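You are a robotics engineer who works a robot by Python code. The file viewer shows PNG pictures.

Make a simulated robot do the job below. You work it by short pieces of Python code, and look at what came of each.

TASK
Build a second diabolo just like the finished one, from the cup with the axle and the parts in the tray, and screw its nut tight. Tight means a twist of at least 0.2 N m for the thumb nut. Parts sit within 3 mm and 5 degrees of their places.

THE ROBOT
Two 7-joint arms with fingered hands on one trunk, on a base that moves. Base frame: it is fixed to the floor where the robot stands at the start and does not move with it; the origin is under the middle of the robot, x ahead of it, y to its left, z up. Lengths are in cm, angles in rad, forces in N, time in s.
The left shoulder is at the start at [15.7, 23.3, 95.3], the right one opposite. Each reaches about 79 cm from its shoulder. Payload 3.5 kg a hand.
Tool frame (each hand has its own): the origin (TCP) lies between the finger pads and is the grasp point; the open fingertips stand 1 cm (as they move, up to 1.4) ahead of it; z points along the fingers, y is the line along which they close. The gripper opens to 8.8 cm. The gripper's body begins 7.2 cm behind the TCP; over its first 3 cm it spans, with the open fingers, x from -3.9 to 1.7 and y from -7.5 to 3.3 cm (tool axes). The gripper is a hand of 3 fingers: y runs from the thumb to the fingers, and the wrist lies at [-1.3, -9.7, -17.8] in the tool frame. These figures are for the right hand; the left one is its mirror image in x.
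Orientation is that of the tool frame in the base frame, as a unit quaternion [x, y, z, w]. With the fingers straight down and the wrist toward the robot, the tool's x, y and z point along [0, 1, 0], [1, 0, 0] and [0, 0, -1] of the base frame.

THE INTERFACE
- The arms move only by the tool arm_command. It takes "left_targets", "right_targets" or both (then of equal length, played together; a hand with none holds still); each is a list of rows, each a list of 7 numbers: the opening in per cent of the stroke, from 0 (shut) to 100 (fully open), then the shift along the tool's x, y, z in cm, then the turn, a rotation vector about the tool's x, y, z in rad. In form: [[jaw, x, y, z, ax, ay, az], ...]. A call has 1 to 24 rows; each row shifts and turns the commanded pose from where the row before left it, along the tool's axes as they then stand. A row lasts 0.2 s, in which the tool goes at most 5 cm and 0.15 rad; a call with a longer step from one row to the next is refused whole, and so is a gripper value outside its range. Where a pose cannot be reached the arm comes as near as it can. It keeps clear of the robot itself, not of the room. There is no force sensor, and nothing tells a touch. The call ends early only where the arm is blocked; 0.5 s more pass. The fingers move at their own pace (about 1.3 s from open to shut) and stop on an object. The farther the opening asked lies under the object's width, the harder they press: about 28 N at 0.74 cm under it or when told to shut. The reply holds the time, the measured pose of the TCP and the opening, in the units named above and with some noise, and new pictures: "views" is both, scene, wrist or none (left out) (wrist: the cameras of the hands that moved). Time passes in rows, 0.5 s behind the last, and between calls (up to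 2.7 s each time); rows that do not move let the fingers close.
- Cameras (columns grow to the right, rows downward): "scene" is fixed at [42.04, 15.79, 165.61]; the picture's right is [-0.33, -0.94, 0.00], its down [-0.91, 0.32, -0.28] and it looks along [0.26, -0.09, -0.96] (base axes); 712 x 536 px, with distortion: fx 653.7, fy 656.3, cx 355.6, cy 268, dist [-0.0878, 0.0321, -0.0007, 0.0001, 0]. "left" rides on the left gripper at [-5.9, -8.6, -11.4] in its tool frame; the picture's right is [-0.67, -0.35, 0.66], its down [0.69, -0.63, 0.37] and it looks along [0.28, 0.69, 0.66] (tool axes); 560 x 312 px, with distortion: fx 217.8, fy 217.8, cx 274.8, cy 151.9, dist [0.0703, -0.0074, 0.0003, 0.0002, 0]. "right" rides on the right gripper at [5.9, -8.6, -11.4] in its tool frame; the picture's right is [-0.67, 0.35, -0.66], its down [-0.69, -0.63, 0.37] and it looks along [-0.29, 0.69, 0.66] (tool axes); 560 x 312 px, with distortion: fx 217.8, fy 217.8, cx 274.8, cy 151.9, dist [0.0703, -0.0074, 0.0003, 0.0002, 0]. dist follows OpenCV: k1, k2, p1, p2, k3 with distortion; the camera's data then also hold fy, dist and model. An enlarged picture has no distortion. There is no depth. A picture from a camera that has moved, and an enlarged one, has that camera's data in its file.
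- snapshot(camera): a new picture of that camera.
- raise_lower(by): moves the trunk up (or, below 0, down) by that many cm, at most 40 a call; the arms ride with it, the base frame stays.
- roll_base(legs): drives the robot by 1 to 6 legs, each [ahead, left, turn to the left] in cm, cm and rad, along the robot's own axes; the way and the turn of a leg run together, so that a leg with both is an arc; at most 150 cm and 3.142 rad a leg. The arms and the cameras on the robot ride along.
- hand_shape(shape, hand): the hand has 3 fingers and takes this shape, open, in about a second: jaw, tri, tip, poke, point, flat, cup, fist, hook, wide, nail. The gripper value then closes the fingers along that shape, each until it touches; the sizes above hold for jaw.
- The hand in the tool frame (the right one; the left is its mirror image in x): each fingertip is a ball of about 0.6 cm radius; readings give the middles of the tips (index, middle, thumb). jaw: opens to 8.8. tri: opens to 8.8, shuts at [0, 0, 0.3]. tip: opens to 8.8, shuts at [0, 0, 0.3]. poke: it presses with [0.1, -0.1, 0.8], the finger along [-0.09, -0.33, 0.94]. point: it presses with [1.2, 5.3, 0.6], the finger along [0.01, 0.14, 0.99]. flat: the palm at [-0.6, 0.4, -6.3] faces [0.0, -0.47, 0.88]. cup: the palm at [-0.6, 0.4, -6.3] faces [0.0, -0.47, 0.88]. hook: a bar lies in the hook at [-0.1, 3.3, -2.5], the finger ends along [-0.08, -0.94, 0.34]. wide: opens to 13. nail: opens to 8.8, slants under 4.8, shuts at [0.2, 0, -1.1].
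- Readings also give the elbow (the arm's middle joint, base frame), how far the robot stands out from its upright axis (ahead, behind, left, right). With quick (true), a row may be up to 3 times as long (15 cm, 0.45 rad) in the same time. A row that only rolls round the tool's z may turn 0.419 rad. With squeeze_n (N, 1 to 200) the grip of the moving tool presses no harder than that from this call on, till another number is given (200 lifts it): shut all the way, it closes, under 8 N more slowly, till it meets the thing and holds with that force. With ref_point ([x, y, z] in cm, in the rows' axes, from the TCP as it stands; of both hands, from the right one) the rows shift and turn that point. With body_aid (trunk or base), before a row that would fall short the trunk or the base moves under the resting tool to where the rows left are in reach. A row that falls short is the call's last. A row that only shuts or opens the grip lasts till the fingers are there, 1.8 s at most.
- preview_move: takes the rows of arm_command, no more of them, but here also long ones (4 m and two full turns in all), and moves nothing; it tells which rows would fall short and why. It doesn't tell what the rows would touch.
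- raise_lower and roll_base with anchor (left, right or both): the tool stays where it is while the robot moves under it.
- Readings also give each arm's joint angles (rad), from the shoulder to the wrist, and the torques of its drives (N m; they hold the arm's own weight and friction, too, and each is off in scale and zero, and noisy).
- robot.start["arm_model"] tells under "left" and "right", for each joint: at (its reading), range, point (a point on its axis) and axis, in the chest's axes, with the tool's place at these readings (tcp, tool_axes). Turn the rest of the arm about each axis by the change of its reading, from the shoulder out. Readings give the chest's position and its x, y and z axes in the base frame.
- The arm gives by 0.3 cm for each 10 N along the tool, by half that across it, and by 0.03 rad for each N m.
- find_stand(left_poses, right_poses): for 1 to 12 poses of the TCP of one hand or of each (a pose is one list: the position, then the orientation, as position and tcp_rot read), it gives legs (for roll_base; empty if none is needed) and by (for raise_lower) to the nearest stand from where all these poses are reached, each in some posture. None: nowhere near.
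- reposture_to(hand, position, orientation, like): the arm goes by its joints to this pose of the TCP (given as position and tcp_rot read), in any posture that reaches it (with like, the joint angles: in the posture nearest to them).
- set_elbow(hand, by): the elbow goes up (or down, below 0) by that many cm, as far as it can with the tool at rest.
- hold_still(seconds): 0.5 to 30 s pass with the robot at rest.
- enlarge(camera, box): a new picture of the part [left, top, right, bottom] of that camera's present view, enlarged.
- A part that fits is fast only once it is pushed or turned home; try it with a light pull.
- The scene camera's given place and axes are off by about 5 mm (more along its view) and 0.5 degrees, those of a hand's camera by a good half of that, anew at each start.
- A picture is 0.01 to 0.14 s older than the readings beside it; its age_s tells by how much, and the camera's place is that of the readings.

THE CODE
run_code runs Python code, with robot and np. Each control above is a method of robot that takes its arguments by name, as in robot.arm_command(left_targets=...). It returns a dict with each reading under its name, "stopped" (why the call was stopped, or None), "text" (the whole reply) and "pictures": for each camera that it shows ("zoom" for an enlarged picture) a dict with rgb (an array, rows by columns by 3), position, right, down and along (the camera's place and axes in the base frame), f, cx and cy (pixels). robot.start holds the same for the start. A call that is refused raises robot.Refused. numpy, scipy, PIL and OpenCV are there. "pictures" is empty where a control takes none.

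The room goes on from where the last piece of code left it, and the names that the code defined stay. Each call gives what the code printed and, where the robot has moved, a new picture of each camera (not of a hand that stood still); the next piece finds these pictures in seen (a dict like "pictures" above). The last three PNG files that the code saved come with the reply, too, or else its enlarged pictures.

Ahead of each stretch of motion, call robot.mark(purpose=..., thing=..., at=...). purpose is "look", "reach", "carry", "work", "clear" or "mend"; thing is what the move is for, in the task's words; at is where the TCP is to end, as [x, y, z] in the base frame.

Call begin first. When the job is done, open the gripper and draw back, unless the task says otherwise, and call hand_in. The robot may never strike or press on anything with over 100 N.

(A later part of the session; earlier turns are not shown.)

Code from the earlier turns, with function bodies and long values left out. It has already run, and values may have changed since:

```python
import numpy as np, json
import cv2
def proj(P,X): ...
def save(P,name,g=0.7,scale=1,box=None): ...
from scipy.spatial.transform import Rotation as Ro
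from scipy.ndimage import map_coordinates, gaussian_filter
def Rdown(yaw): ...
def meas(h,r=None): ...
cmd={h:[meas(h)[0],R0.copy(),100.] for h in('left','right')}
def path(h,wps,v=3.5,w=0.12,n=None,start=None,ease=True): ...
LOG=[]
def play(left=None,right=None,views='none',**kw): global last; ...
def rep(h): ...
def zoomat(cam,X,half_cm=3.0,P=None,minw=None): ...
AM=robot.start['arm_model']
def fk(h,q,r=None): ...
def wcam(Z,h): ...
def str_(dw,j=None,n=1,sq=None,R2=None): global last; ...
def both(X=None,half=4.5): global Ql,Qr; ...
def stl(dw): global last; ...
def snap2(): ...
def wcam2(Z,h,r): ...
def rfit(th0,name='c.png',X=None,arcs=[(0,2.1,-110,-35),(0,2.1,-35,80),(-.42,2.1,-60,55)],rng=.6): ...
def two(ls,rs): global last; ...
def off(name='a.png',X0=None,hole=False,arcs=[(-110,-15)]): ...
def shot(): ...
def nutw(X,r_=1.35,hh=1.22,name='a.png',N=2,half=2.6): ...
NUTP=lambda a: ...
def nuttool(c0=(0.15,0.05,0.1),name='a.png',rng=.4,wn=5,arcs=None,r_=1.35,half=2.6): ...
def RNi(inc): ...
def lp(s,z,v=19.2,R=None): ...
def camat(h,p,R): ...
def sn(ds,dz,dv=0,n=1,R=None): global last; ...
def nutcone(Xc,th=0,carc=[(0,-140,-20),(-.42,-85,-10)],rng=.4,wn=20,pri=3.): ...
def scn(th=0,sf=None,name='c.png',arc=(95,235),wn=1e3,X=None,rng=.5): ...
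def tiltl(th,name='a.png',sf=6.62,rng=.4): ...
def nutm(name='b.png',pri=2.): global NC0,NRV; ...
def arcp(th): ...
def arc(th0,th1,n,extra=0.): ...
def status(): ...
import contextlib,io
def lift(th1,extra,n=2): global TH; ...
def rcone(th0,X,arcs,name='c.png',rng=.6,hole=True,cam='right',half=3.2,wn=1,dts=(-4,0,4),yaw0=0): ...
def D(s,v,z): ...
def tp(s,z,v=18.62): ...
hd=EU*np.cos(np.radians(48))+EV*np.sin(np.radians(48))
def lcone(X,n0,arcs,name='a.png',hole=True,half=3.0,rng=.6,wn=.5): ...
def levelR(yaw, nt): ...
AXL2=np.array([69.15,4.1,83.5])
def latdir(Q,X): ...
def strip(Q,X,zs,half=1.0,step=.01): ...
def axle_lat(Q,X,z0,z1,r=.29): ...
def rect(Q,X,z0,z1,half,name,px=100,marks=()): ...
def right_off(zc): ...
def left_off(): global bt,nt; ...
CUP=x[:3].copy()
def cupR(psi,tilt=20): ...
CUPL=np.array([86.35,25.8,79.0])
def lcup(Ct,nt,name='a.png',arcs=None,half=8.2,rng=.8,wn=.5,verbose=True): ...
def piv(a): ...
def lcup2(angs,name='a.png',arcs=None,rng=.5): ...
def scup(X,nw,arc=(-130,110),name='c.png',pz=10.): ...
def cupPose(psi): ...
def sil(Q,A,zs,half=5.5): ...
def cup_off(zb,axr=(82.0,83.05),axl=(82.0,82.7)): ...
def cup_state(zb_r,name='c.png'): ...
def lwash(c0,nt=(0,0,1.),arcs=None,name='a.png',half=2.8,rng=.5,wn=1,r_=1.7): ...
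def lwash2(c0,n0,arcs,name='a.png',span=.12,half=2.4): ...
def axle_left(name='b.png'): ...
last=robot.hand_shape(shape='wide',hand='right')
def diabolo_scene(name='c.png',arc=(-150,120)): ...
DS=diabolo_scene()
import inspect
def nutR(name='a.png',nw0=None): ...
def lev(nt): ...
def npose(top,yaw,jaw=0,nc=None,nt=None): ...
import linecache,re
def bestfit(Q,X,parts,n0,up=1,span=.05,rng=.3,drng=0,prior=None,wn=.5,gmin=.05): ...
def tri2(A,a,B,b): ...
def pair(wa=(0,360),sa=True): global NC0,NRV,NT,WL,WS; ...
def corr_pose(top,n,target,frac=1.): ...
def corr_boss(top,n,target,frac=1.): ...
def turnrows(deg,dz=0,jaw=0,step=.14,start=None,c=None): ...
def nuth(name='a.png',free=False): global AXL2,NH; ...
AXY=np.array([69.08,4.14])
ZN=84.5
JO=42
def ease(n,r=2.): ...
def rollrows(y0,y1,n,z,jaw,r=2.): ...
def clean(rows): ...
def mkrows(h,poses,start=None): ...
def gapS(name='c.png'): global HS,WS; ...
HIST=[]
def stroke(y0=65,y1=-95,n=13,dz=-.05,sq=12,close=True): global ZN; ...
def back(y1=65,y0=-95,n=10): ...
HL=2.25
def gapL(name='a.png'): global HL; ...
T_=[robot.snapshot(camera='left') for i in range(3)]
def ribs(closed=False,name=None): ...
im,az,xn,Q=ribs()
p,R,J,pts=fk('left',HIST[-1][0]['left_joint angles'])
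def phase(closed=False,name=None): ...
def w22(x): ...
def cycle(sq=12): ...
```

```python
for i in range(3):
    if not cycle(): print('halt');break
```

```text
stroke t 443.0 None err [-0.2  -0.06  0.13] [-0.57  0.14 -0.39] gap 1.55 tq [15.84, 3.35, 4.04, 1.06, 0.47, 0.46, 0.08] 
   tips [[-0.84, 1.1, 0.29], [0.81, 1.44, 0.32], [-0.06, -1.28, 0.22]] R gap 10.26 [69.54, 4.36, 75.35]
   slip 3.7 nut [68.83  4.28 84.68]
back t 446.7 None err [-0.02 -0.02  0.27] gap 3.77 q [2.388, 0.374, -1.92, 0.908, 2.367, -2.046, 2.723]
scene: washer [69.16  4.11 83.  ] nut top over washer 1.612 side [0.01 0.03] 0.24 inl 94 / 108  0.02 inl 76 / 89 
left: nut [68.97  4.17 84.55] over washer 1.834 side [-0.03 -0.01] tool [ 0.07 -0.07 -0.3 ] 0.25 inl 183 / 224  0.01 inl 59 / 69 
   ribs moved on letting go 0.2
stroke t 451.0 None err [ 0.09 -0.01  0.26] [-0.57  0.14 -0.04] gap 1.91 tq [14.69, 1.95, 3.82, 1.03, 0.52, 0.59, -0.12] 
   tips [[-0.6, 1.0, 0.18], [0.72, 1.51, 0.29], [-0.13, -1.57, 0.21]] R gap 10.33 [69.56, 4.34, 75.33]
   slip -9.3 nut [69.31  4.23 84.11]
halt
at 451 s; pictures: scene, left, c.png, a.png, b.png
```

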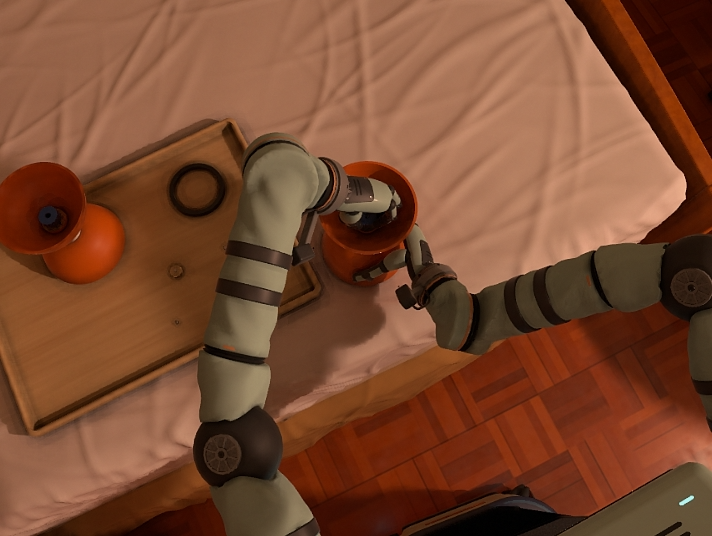

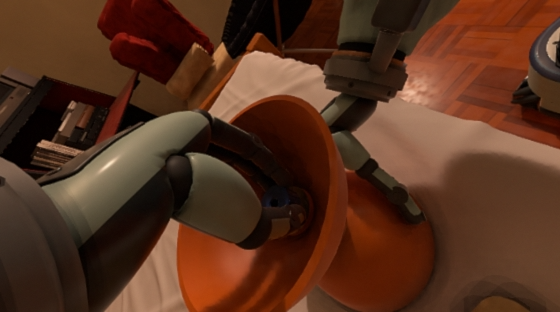

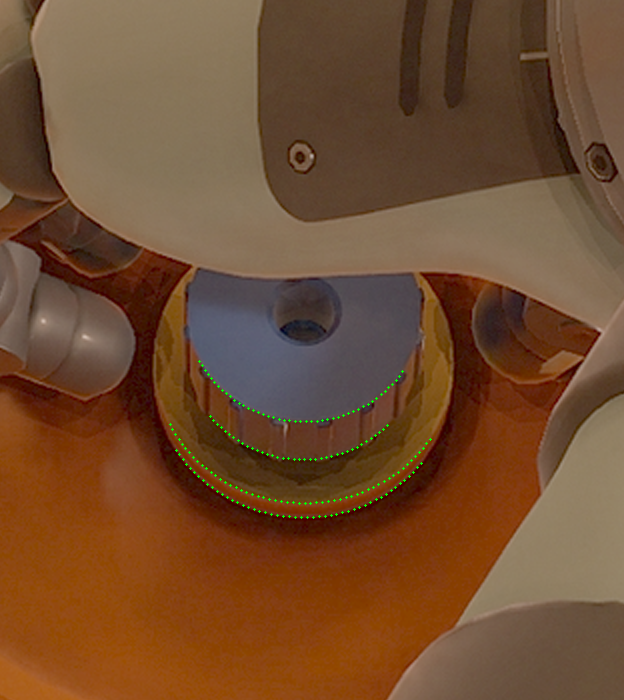

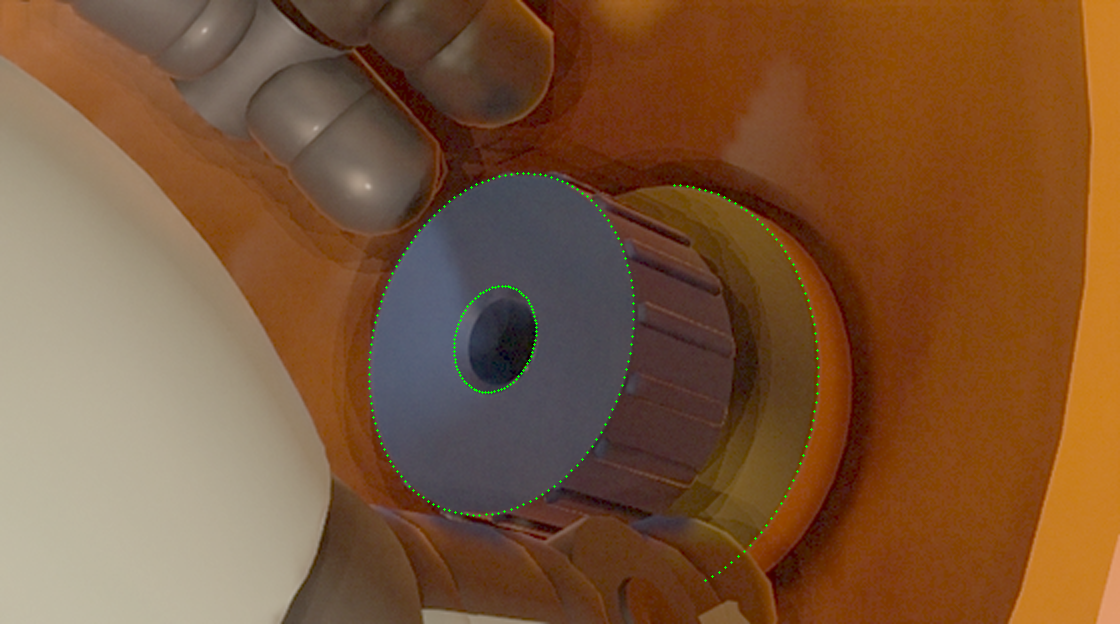

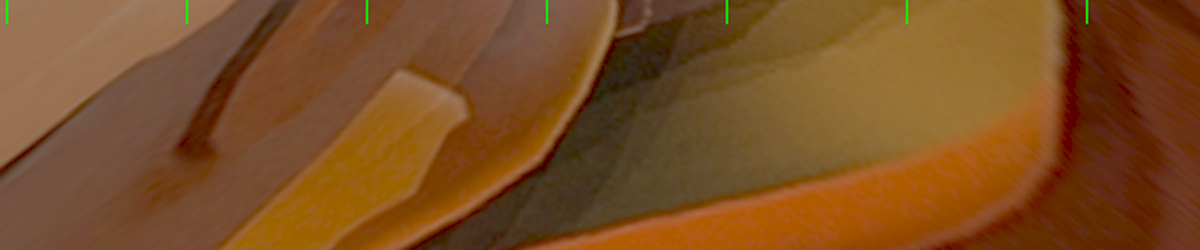

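```python
print(last['text'])
p,R=meas('left');save(zoomat('left',np.r_[AXY,84.2],3),'a.png',.45,2)
save(zoomat('scene',np.r_[DS[:2],82],9),'b.png',.55,1.5)
save(robot.snapshot(camera='right')['pictures']['right'],'c.png',.6,2)
```

```text
time: 451.0
left_position: [69.17, 4.13, 84.21]
left_tcp_rot: [0.999, -0.044, -0.001, 0.005]
left_finger_gap: 1.91
left_shape: tri
left_fingertips: [[-0.6, 1.0, 0.18], [0.72, 1.51, 0.29], [-0.13, -1.57, 0.21]]
left_joint angles: [1.946, 0.637, -1.045, 0.81, 2.524, -1.735, -0.52]
left_joint torques: [14.69, 1.95, 3.82, 1.03, 0.52, 0.59, -0.12]
left_elbow: [45.72, 27.1, 96.97]
right_position: [69.56, 4.34, 75.33]
right_tcp_rot: [0.772, 0.393, 0.444, -0.227]
right_finger_gap: 10.33
right_shape: wide
right_fingertips: [[0.58, 5.73, -0.29], [-0.88, 6.1, -0.15], [-0.01, -5.91, -0.35]]
right_joint angles: [2.25, 0.564, -2.131, 1.693, 0.644, -1.169, -2.485]
right_joint torques: [14.56, 2.66, 5.11, -1.91, -0.58, 0.1, 0.0]
right_elbow: [44.99, -23.41, 102.83]
left joints allow a turn about the tool's z of: [0.175, -2.967]
trunk travel left (down, up): [-5.5, 40.0]
robot x, y, heading: [0.01, -0.0, 0.003]
stands out: [77.0, 24.6, 34.2, 30.2]
chest position: [9.87, 0.04, 95.29]
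chest axes: [[0.9111, -0.0003, -0.4121], [-0.0001, 1.0, -0.0008], [0.4121, 0.0007, 0.9111]]
at 451 s; pictures: a.png, b.png, c.png
```

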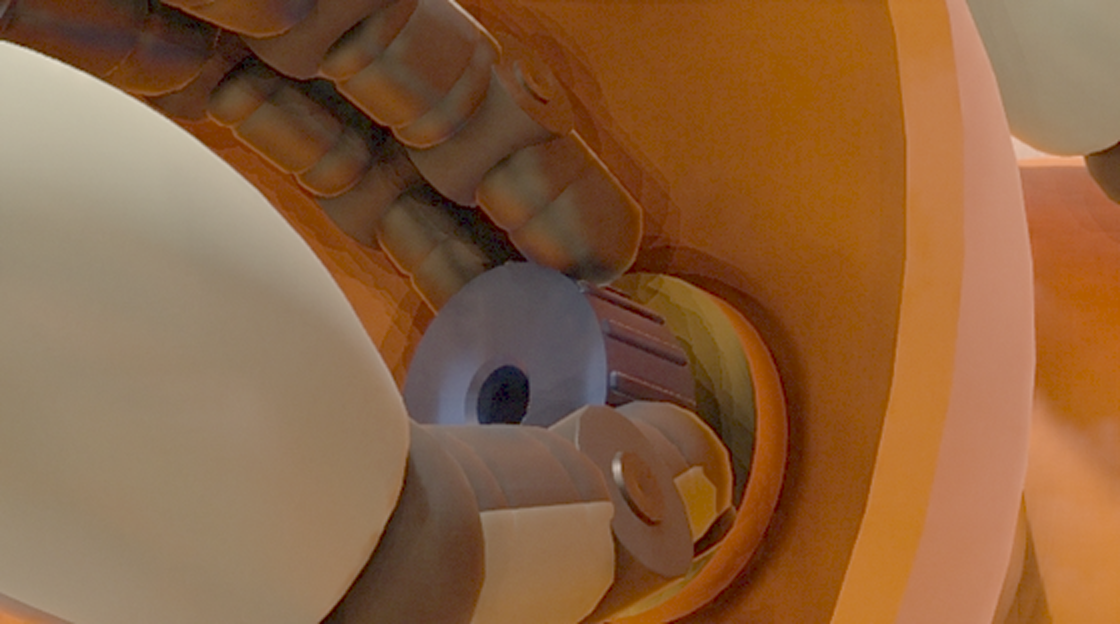

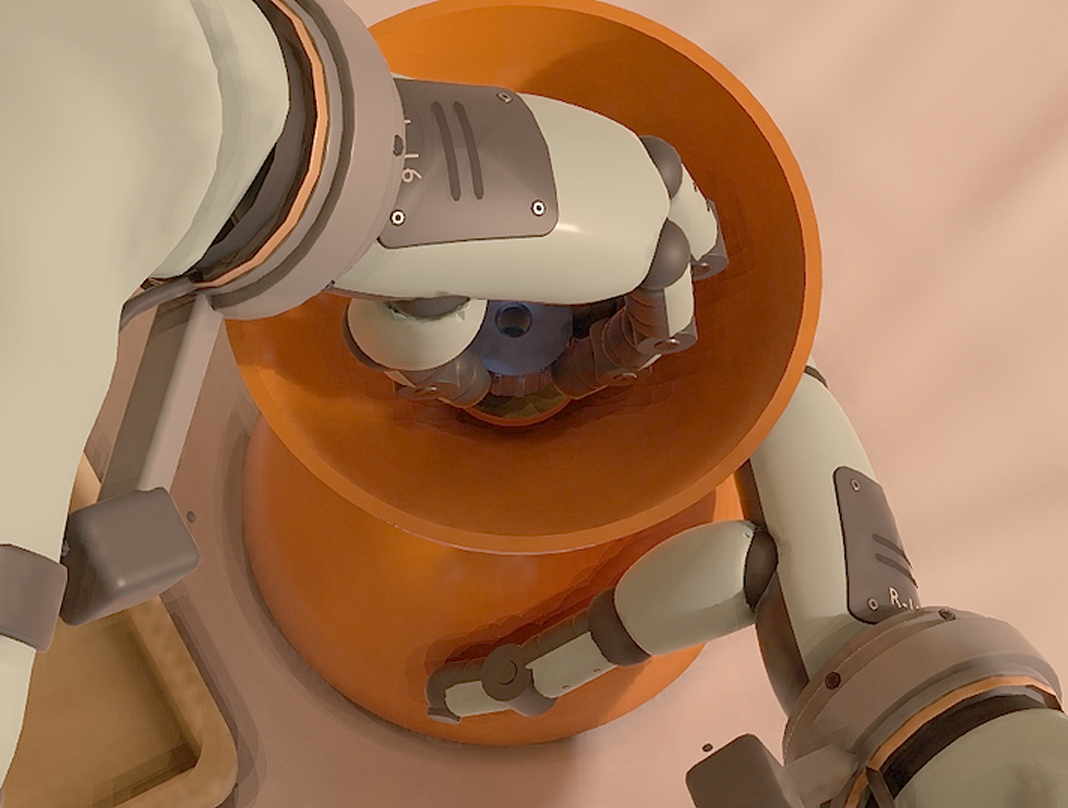

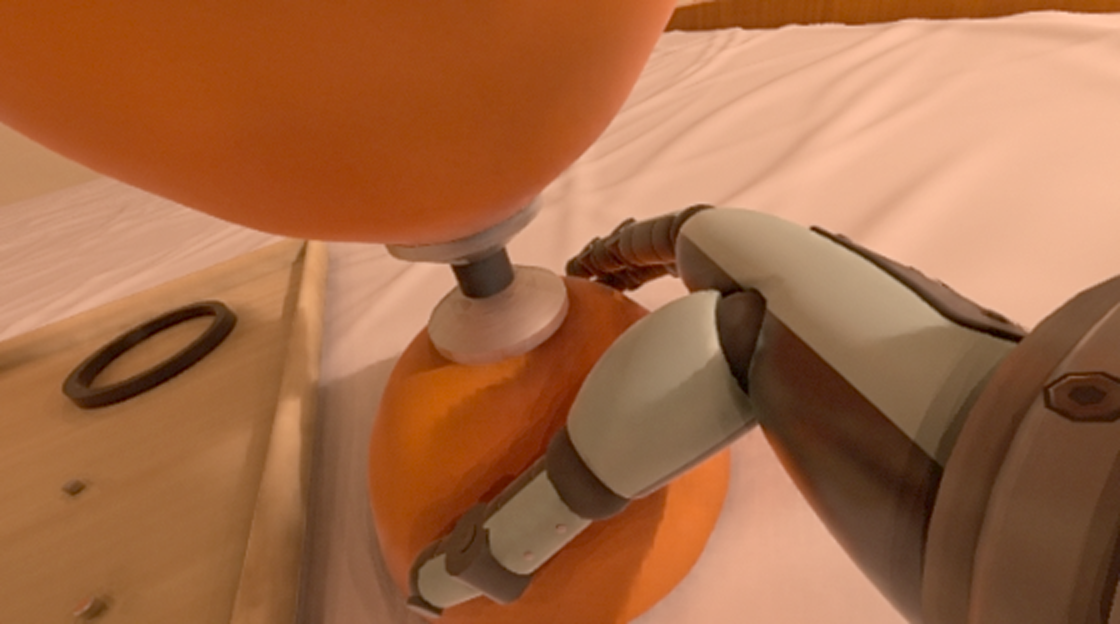

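```python
STALL=last
robot.mark(purpose='work',thing='thumb nut',at=[*AXY,ZN])
pc,Rc,j=cmd['left'];play(left=[(pc,Rc,JO)])
print(last['left_joint torques'],last['right_joint torques'],last['right_fingertips'],last['right_finger_gap'])
DS_old=DS.copy();DS=np.array([70.0,4.4,87.85]);ds=diabolo_scene('b.png',arc=(-130,150));DS=ds.copy()
AXL2_old=AXL2.copy();AXL2=ds-[.2,0,.2];rim=axle_left('c.png')
save(zoomat('left',np.r_[rim[:2],84.2],3),'a.png',.45,2)
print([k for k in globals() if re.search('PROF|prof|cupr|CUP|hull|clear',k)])
```

```text
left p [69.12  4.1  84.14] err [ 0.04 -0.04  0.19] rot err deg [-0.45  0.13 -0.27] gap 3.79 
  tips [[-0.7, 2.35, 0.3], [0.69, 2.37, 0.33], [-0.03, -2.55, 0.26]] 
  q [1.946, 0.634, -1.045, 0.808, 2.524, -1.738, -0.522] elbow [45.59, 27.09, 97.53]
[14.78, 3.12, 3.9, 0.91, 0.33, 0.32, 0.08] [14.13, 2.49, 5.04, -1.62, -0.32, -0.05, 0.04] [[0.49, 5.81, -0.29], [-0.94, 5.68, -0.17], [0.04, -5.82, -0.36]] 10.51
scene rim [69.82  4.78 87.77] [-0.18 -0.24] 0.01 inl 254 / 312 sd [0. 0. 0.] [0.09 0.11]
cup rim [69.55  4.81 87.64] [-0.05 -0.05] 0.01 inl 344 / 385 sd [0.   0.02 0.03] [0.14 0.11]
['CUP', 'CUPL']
at 453 s; pictures: scene, left, b.png, c.png, a.png
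```

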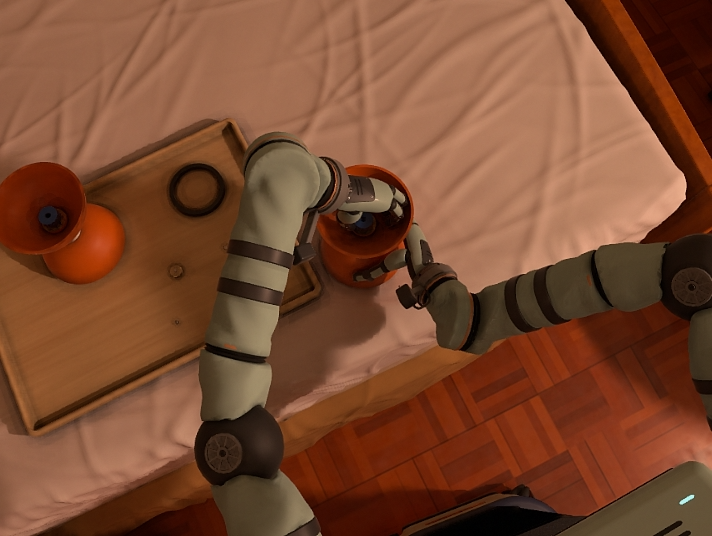

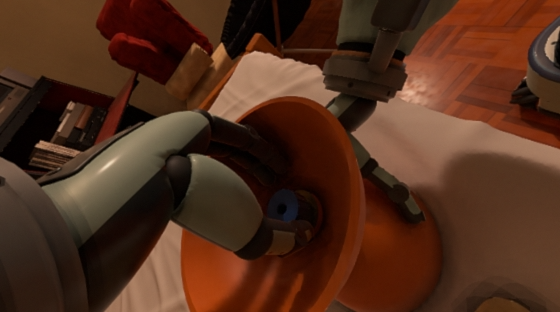

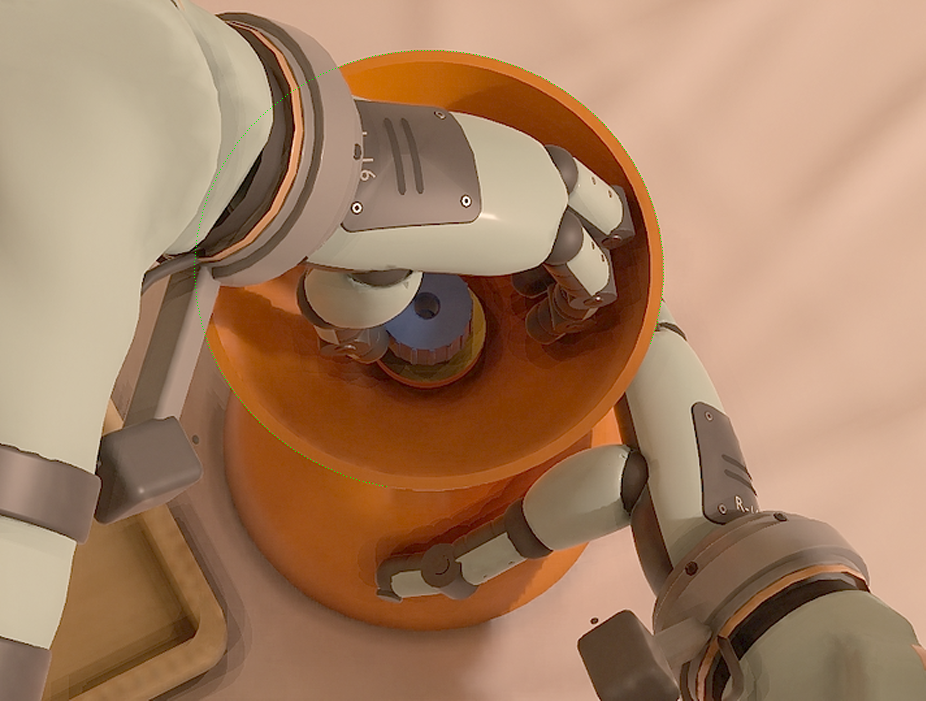

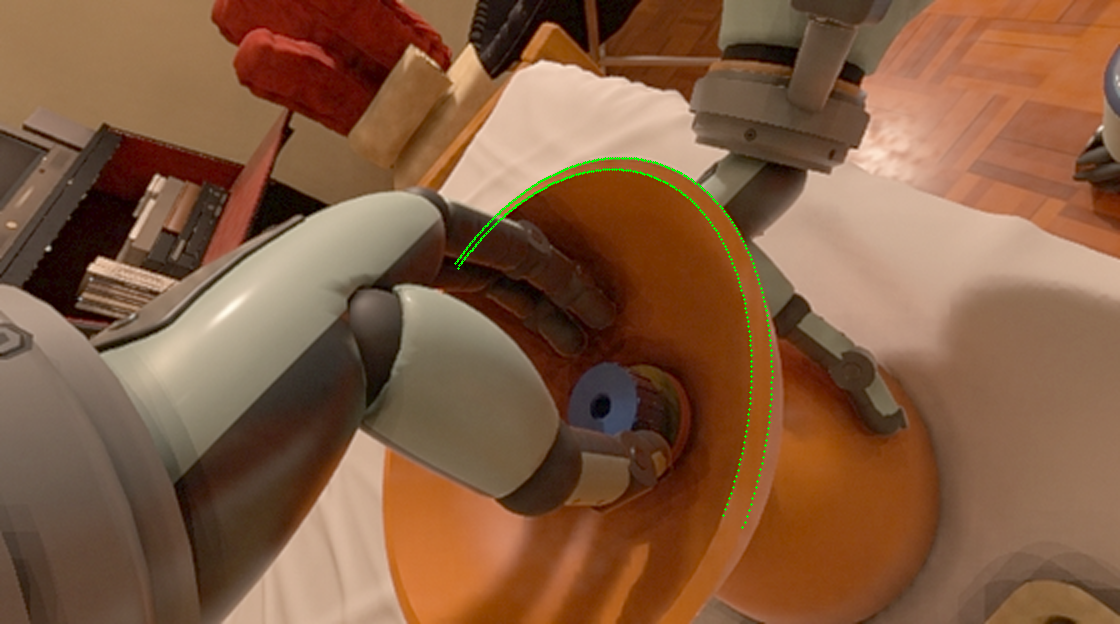

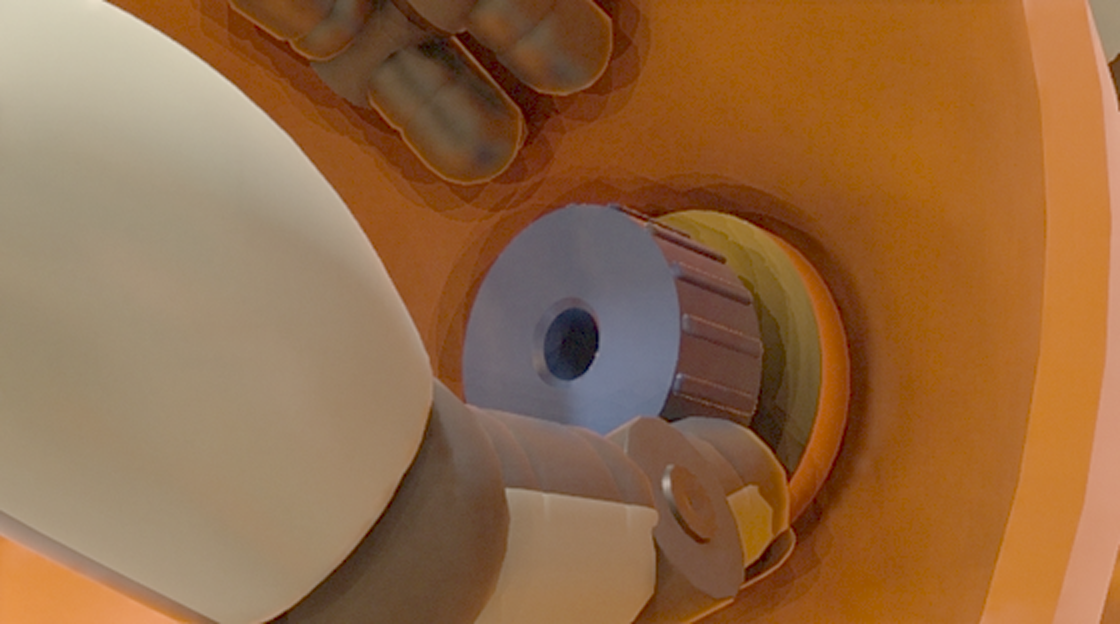

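```python
AXY=np.array([69.65,4.80]);WS=np.array([69.80,4.80,83.03]);HS=1.6
gapS('c.png');gapS('c.png')
print(CUP,CUPL)
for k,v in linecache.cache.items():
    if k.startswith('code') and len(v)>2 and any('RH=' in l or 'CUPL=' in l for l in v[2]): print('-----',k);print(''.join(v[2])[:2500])
```

```text
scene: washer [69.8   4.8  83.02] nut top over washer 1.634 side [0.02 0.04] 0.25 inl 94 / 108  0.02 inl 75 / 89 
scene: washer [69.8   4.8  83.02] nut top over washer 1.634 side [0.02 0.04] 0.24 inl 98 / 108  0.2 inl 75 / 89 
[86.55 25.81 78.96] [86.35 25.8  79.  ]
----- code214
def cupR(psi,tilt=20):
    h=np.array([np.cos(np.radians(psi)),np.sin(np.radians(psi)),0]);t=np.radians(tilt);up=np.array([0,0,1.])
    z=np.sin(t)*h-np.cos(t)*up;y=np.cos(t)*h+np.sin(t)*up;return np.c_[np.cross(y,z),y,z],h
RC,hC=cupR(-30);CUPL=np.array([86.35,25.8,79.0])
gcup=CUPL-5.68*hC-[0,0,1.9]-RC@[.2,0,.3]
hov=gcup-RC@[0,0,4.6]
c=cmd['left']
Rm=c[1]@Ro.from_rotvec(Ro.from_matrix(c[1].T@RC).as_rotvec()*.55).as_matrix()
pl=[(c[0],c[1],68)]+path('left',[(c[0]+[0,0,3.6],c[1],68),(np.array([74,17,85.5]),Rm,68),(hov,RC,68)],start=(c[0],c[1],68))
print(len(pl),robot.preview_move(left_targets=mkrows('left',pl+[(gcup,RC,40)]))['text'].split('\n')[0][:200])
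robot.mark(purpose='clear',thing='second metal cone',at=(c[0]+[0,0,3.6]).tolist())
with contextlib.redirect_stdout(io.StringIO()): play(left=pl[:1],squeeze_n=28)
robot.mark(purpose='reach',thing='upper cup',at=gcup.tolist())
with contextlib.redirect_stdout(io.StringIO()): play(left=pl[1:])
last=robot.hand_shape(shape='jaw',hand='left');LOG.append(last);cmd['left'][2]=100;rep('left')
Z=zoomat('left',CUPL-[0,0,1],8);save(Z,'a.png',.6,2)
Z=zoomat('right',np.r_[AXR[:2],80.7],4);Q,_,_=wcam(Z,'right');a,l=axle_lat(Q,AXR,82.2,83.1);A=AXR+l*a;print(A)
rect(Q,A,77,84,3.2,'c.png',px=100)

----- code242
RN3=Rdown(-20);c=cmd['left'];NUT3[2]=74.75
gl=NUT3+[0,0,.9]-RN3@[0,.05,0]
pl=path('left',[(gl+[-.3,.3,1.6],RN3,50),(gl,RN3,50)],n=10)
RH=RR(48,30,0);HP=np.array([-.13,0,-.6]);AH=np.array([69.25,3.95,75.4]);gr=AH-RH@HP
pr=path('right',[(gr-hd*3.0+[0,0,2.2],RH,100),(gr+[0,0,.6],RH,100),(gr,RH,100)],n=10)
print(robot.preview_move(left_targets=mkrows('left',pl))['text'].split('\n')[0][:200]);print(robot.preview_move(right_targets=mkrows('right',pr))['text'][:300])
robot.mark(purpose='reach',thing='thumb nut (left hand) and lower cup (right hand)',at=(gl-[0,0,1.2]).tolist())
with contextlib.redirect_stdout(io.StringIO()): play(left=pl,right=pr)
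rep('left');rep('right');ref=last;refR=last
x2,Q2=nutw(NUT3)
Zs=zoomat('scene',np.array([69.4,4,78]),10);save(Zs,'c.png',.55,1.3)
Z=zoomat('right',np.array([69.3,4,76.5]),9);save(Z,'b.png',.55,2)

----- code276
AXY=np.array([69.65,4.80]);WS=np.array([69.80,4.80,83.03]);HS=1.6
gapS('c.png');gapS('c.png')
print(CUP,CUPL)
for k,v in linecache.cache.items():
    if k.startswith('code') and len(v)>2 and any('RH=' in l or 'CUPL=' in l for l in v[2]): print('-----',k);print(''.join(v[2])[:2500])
at 453 s; pictures: c.png
```

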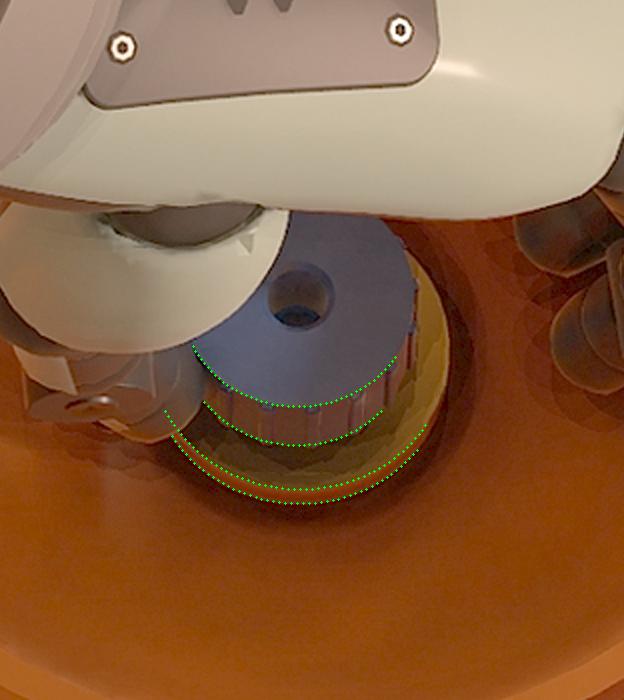

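```python
sh=np.array([69.81,4.79])-np.array([69.33,4.12]);print(sh,hd)
pr0,Rr,_=cmd['right'];prt=pr0+np.r_[sh,0]+.2*np.array([hd[0],hd[1],0])
ZN=83.98
L=[(np.r_[(AXY+cmd['left'][0][:2])/2,ZN],Rdown(-94),JO),(np.r_[AXY,ZN],Rdown(-90),JO)]+rollrows(-90,-5,7,ZN,JO,1.5)+[(np.r_[AXY,ZN],Rdown(-8),JO),(np.r_[AXY,ZN],Rdown(-10),JO)]
Rr_=[(pr0,Rr,92)]*4+path('right',[(prt,Rr,92)],n=6,start=(pr0,Rr,92))
print(robot.preview_move(left_targets=mkrows('left',L))['text'][:100],robot.preview_move(right_targets=mkrows('right',Rr_))['text'][:100])
robot.mark(purpose='mend',thing='lower cup (firmer hold) and thumb nut',at=[*AXY,ZN])
play(left=L,right=Rr_)
robot.mark(purpose='reach',thing='lower cup',at=prt.tolist())
play(right=[(prt,Rr,60)],squeeze_n=20)
ds=diabolo_scene('b.png',arc=(-150,30));rim=axle_left('c.png')
save(robot.snapshot(camera='right')['pictures']['right'],'a.png',.6,2)
```

```text
[0.48 0.67] [0.58 0.81 0.  ]
every row is in reach
left fingertips at the last pose, as now bent (base frame): [[71.8, 3.6, 83.8] every row is in reach
right fingertips at the last pose, as now bent (base frame): [[74.8, 1.7, 76.0
left p [69.4   4.91 84.04] err [-0.25  0.11  0.06] rot err deg [-0.07  0.09 -0.14] gap 3.79 
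  tips [[-0.77, 2.34, 0.3], [0.74, 2.48, 0.24], [0.01, -2.51, 0.21]] 
  q [2.21, 0.86, -1.585, 1.491, 1.689, -1.271, 1.414] elbow [43.18, 31.09, 104.62]
right p [70.35  5.34 75.34] err [0.16 0.08 0.13] rot err deg [ 0.06  0.11 -0.17] gap 11.88 
  tips [[0.44, 6.51, -0.78], [-1.06, 6.54, -0.74], [-0.06, -6.58, -0.91]] 
  q [2.248, 0.534, -2.124, 1.642, 0.656, -1.138, -2.508] elbow [45.21, -22.27, 102.84]
right p [70.39  5.07 75.56] err [ 0.2  -0.19  0.35] rot err deg [-0.   -0.1  -0.11] gap 9.34 
  tips [[0.69, 4.62, 0.38], [-0.97, 5.5, 0.08], [0.26, -5.53, -0.17]] 
  q [2.25, 0.538, -2.126, 1.646, 0.654, -1.138, -2.506] elbow [44.92, -22.19, 102.72]
scene rim [69.75  4.82 87.82] [-0.06  0.03] 0.0 inl 222 / 225 sd [0.01 0.01 0.  ] [0.18 0.15]
cup rim [69.45  4.81 87.61] [ 0.03 -0.3 ] 0.01 inl 364 / 384 sd [0.03 0.01 0.03] [0.1  0.14]
at 457 s; pictures: scene, right, left, b.png, c.png, a.png
```

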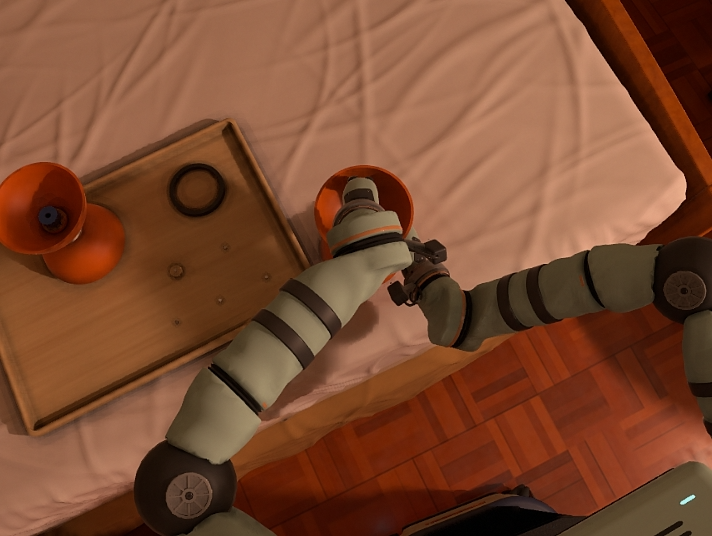

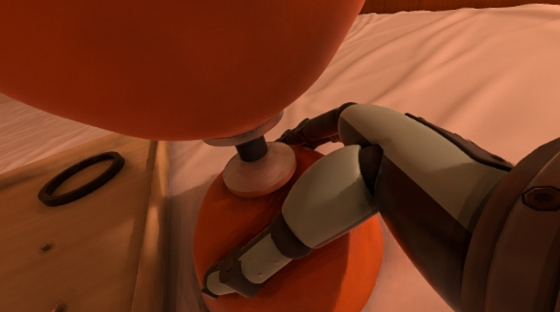

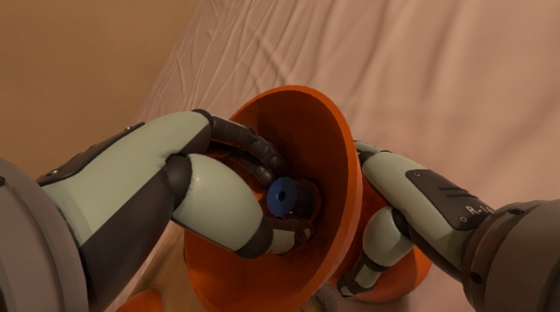

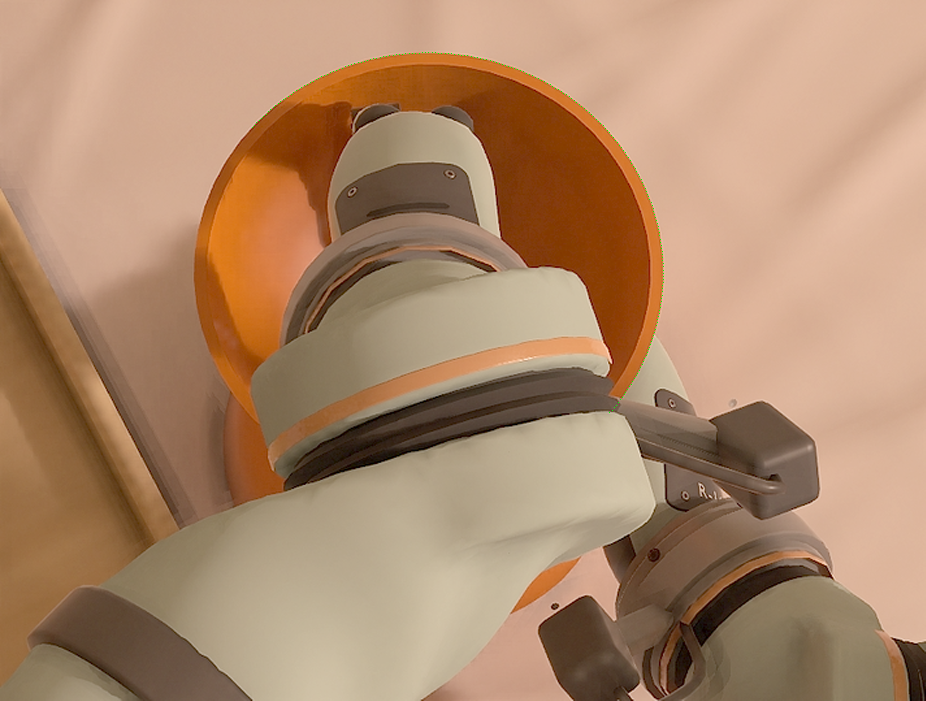

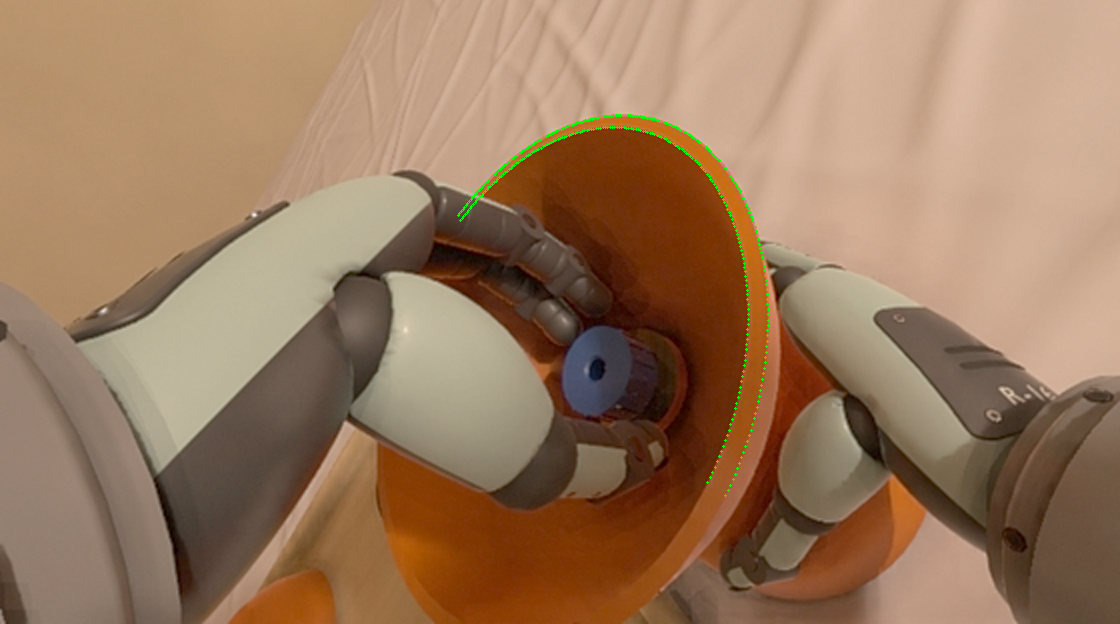

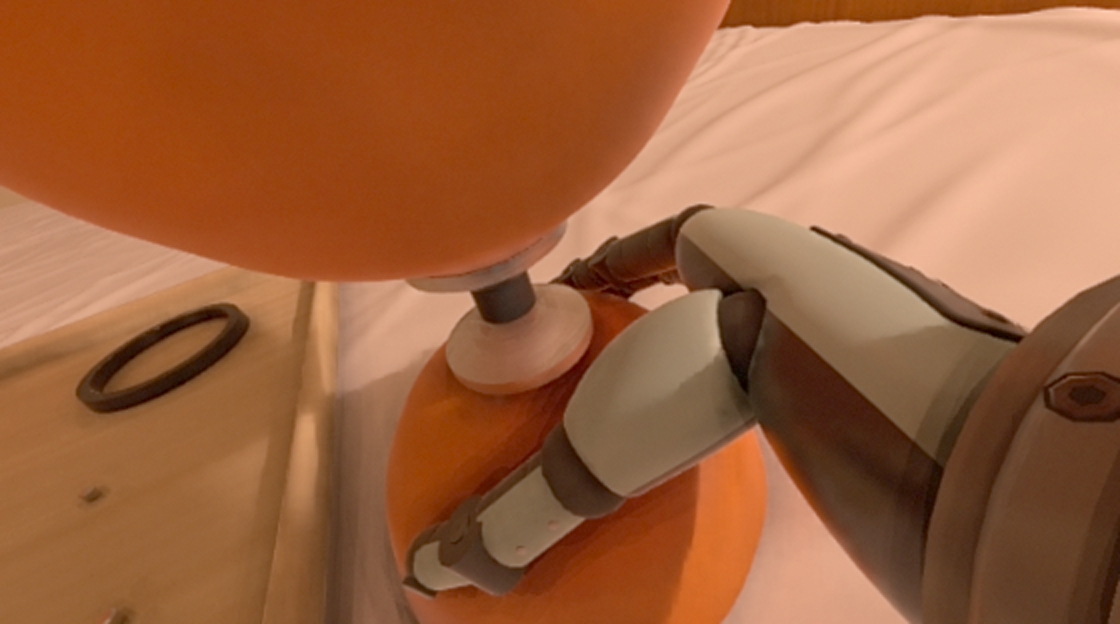

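```python
def avg(n=6):
    global last
    rs=[robot.hold_still(seconds=.5) for i in range(n)];last=rs[-1];o=dict(last)
    for h in('left','right'):
        T=np.array([r[h+'_joint torques'] for r in rs]);o[h+'_joint torques']=T.mean(0);o[h+'_sd']=T.std(0,ddof=1)
    return o
B0=avg(8);print(B0['left_joint torques'],B0['left_sd']);print(B0['right_joint torques'],B0['right_sd'])
rep('left');rep('right')
gapL();print(phase(False,'b.png'))
p,R,J,pts=fk('left',last['left_joint angles']);print(J.round(2))
```

```text
[14.07  3.71  5.84 -1.99 -0.18  0.11  0.06] [0.11 0.25 0.05 0.07 0.01 0.01 0.01]
[11.5   0.81  3.65  0.13 -0.03  0.77 -0.29] [0.55 0.35 0.36 0.19 0.1  0.06 0.04]
left p [69.52  4.78 84.17] err [-0.13 -0.02  0.19] rot err deg [ 0.09  0.07 -0.14] gap 3.79 
  tips [[-0.77, 2.34, 0.3], [0.74, 2.48, 0.24], [0.01, -2.51, 0.21]] 
  q [2.208, 0.86, -1.585, 1.489, 1.689, -1.271, 1.412] elbow [43.18, 31.09, 104.62]
right p [70.28  5.05 75.75] err [ 0.09 -0.21  0.54] rot err deg [ 0.07  0.01 -0.33] gap 9.12 
  tips [[0.63, 4.31, 0.41], [-0.68, 5.21, 0.22], [0.19, -5.56, -0.07]] 
  q [2.251, 0.536, -2.124, 1.642, 0.661, -1.143, -2.506] elbow [45.09, -22.22, 102.78]
left: nut [69.48  4.81 84.63] over washer 1.759 side [-0.02  0.04] tool [ 0.01 -0.05 -0.44] 0.25 inl 191 / 223  0.24 inl 60 / 70 
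(np.float64(10.600000000000001), np.float64(-10.139434641750032), array([69.48,  4.81, 84.62]))
[[  5.41  19.95  -1.53 -29.98 -15.05  -1.02   0.47]
 [-16.3   47.81 -26.34 -19.66  -7.53 -18.73  -3.1 ]
 [ 55.11  16.95  35.27 -12.4   -6.7    2.56   0.76]
 [ -0.12  -0.23  -0.88   0.22  -0.48  -0.99  -0.6 ]
 [ -0.96  -0.24  -0.36   0.25   0.87   0.04   0.11]
 [ -0.27   0.94  -0.31  -0.94   0.12  -0.12   0.8 ]]
at 461 s; pictures: scene, a.png, b.png
```

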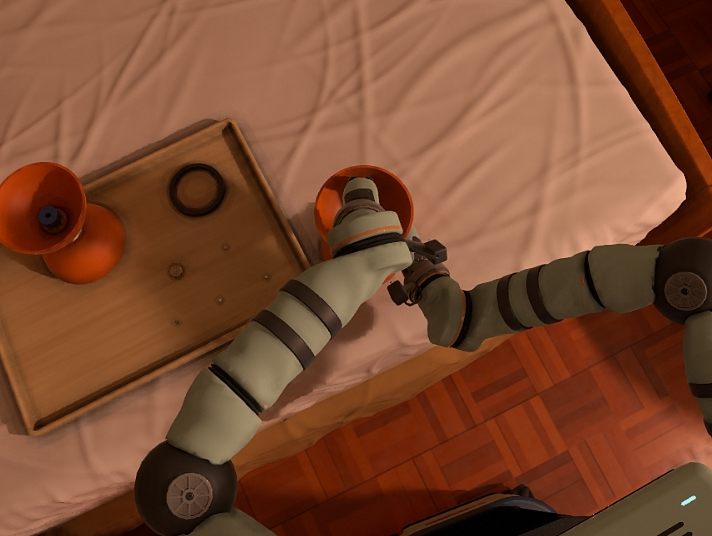

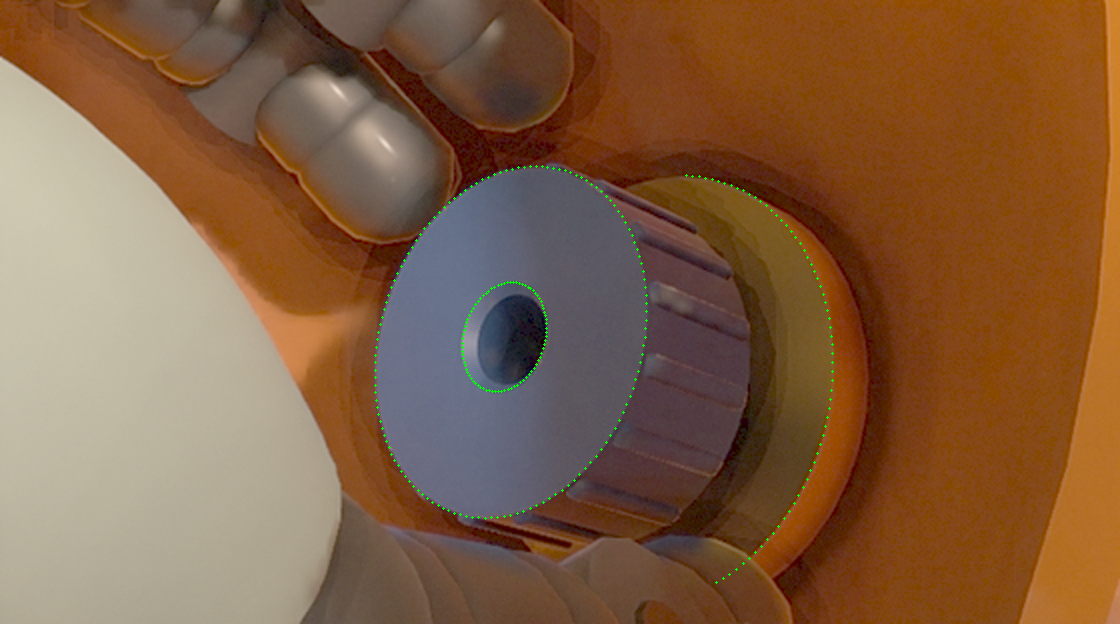

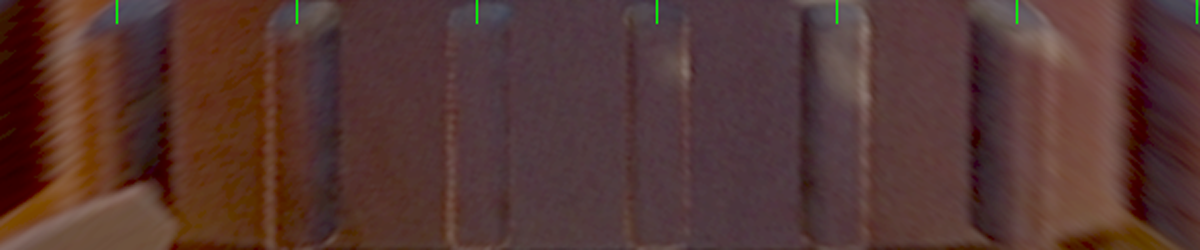

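```python
def feats(h,r):
    m=AM[h];q=r[h+'_joint angles'];Rr=np.eye(3);t=np.zeros(3);pts=[];axs=[];Rs=[];Cx=np.array(r['chest axes']).T
    for i in range(7):
        a=np.array(m['axis'][i]);a/=np.linalg.norm(a);pt=np.array(m['point'][i]);pts.append(Cx@(Rr@pt+t)/100);axs.append(Cx@Rr@a)
        Ri=Ro.from_rotvec(a*(q[i]-m['at'][i])).as_matrix();t=t+Rr@(pt-Ri@pt);Rr=Rr@Ri;Rs.append(Cx@Rr)
    z=np.array([0,0,1.]);F=[]
    for j in range(7):
        F.append(np.r_[np.concatenate([[axs[j]@np.cross(Rs[i][:,k],z) for k in range(3)] for i in range(j,7)]),1])
    return F
D=[r for r in LOG if 'left_joint torques' in r and 'chest axes' in r];print(len(D))
FE=[feats('left',r) for r in D];TT=np.array([r['left_joint torques'] for r in D]);GW=[]
for j in range(7):
    A=np.array([f[j] for f in FE]);w=np.ones(len(A));sc=[.5,.5,.4,.25,.08,.08,.03][j]
    for it in range(15):
        x=np.linalg.solve(A.T@(A*w[:,None])+1e-4*np.eye(A.shape[1]),A.T@(w*TT[:,j]));e=TT[:,j]-A@x;w=1/(1+(e/sc)**2)
    GW.append(x);print(j,'mad',np.median(abs(e)).round(3))
def resid(r): return np.array(r['left_joint torques'])-np.array([f@x for f,x in zip(feats('left',r),GW)])
def wrench(r,r0=None):
    p,R,J,pts=fk('left',r['left_joint angles'],r);dt=resid(r)-(resid(r0) if r0 else 0);J=J.copy();J[:3]/=100
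    sg=np.array([.5,.5,.4,.25,.07,.07,.025]);pri=np.array([30,30,30,.3,.3,3.]);A=J.T/sg[:,None]
    C=np.linalg.inv(A.T@A+np.diag(1/pri**2));w=C@A.T@(dt/sg)
    return 'hand applies F %s  M %s  twist cw %.2f +-%.2f'%(w[:3].round(1),w[3:].round(2),-w[5],np.sqrt(C[5,5]))
print('B0',resid(B0),wrench(B0))
for h_ in HIST[-6:]: print(wrench(h_[0]),'|',wrench(h_[1]))
print('stall',wrench(STALL))
```

```text
311
0 mad 0.348
1 mad 0.348
2 mad 0.195
3 mad 0.225
4 mad 0.074
5 mad 0.074
6 mad 0.03
B0 [ 0.65  0.46 -0.03 -0.05 -0.    0.04  0.02] hand applies F [-0.4  0.6  0.9]  M [-0.1  -0.01 -0.04]  twist cw 0.04 +-0.10
hand applies F [ 1.3 -1.4  0.7]  M [ 0.04 -0.01  0.02]  twist cw -0.02 +-0.15 | hand applies F [ 0.2 -0.2  0.6]  M [0.07 0.11 0.02]  twist cw -0.02 +-0.15
hand applies F [0.4 1.6 0.2]  M [ 0.06  0.15 -0.09]  twist cw 0.09 +-0.16 | hand applies F [ 0.4 -0.4 -0.5]  M [ 0.08 -0.06 -0.05]  twist cw 0.05 +-0.15
hand applies F [-1.6 -1.5  0.8]  M [-0.08 -0.15  0.12]  twist cw -0.12 +-0.15 | hand applies F [-0.1  0.5 -0.1]  M [-0.08 -0.02 -0.05]  twist cw 0.05 +-0.15
hand applies F [ 2.2 -0.9 -0.3]  M [-0.16  0.04  0.02]  twist cw -0.02 +-0.15 | hand applies F [-0.2  0.  -0.2]  M [ 0.11 -0.01  0.02]  twist cw -0.02 +-0.15
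hand applies F [ 1.1 -1.7  1.3]  M [0.   0.03 0.01]  twist cw -0.01 +-0.16 | hand applies F [ 0.1 -0.1 -0. ]  M [0.1  0.08 0.04]  twist cw -0.04 +-0.15
hand applies F [-0.6 -1.7 -0.9]  M [ 0.06 -0.09  0.08]  twist cw -0.08 +-0.16 | hand applies F [ 0.   0.4 -0.6]  M [-0.07 -0.11 -0.13]  twist cw 0.13 +-0.15
stall hand applies F [ 1.4 -3.5 -3.4]  M [-0.08  0.06 -0.19]  twist cw 0.19 +-0.16
at 461 s; pictures: none, as the robot has not moved
```

```python
AXY=np.array([69.60,4.87]);YW=-10
f_prev,y_prev,_=phase();TOT=0
def tstep(deg,jaw=0,sq=28,n=3):
    global YW,f_prev,TOT
    rows=rollrows(YW,YW-deg,n,ZN,jaw,1.) if deg else [(np.r_[AXY,ZN],Rdown(YW),jaw)]*4
    YW-=deg
    with contextlib.redirect_stdout(io.StringIO()): r=play(left=rows,squeeze_n=sq)
    p,R=meas('left');f,y,xn=phase(True,'b.png');d=w22(f-f_prev);f_prev=f;TOT+=d
    print('yaw cmd',YW,'meas %.1f'%y,'nut turned %.1f total %.1f'%(d,TOT),'nut',xn,'tool',R.T@(xn-p),'\n  ',wrench(r,B0),'j7 %.2f'%(r['left_joint torques'][6]-.06),'\n   gap',r['left_finger_gap'],r['left_fingertips'],'err',p-cmd['left'][0],'\n   R',r['right_finger_gap'],r['right_fingertips'],r['right_position'],r['right_joint torques'])
    return r
robot.mark(purpose='work',thing='thumb nut',at=[*AXY,ZN])
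r=tstep(0)
r=tstep(10)
save(zoomat('left',np.r_[AXY,84.2],2.6),'a.png',.45,2)
```

```text
yaw cmd -10 meas -10.2 nut turned 0.8 total 0.8 nut [69.53  4.81 84.58] tool [ 0.14 -0.04 -0.46] 
   hand applies F [-0.2  2.3 -0. ]  M [-0.01  0.   -0.01]  twist cw 0.01 +-0.10 j7 -0.08 
   gap 1.71 [[-0.62, 1.25, 0.34], [0.75, 1.48, 0.27], [0.07, -1.62, 0.21]] err [-0.05 -0.21  0.14] 
   R 9.11 [[0.63, 4.31, 0.41], [-0.85, 5.26, 0.16], [0.24, -5.45, -0.06]] [70.28, 5.05, 75.75] [10.76, 1.24, 2.83, 0.13, 0.34, 0.81, -0.22]
yaw cmd -20 meas -19.9 nut turned -2.0 total -1.2 nut [69.46  4.83 84.58] tool [-0.15 -0.11 -0.47] 
   hand applies F [-4.3  0.8 -1.6]  M [-0.16 -0.15 -0.15]  twist cw 0.15 +-0.09 j7 -0.10 
   gap 1.58 [[-0.81, 1.37, 0.3], [0.5, 1.53, 0.32], [-0.41, -1.56, 0.2]] err [0.01 0.06 0.13] 
   R 9.11 [[0.63, 4.31, 0.41], [-0.75, 5.33, 0.35], [0.24, -5.45, -0.06]] [70.28, 5.05, 75.75] [10.53, 0.98, 3.16, 0.21, 0.19, 0.95, -0.21]
at 464 s; pictures: scene, left, b.png, a.png
```

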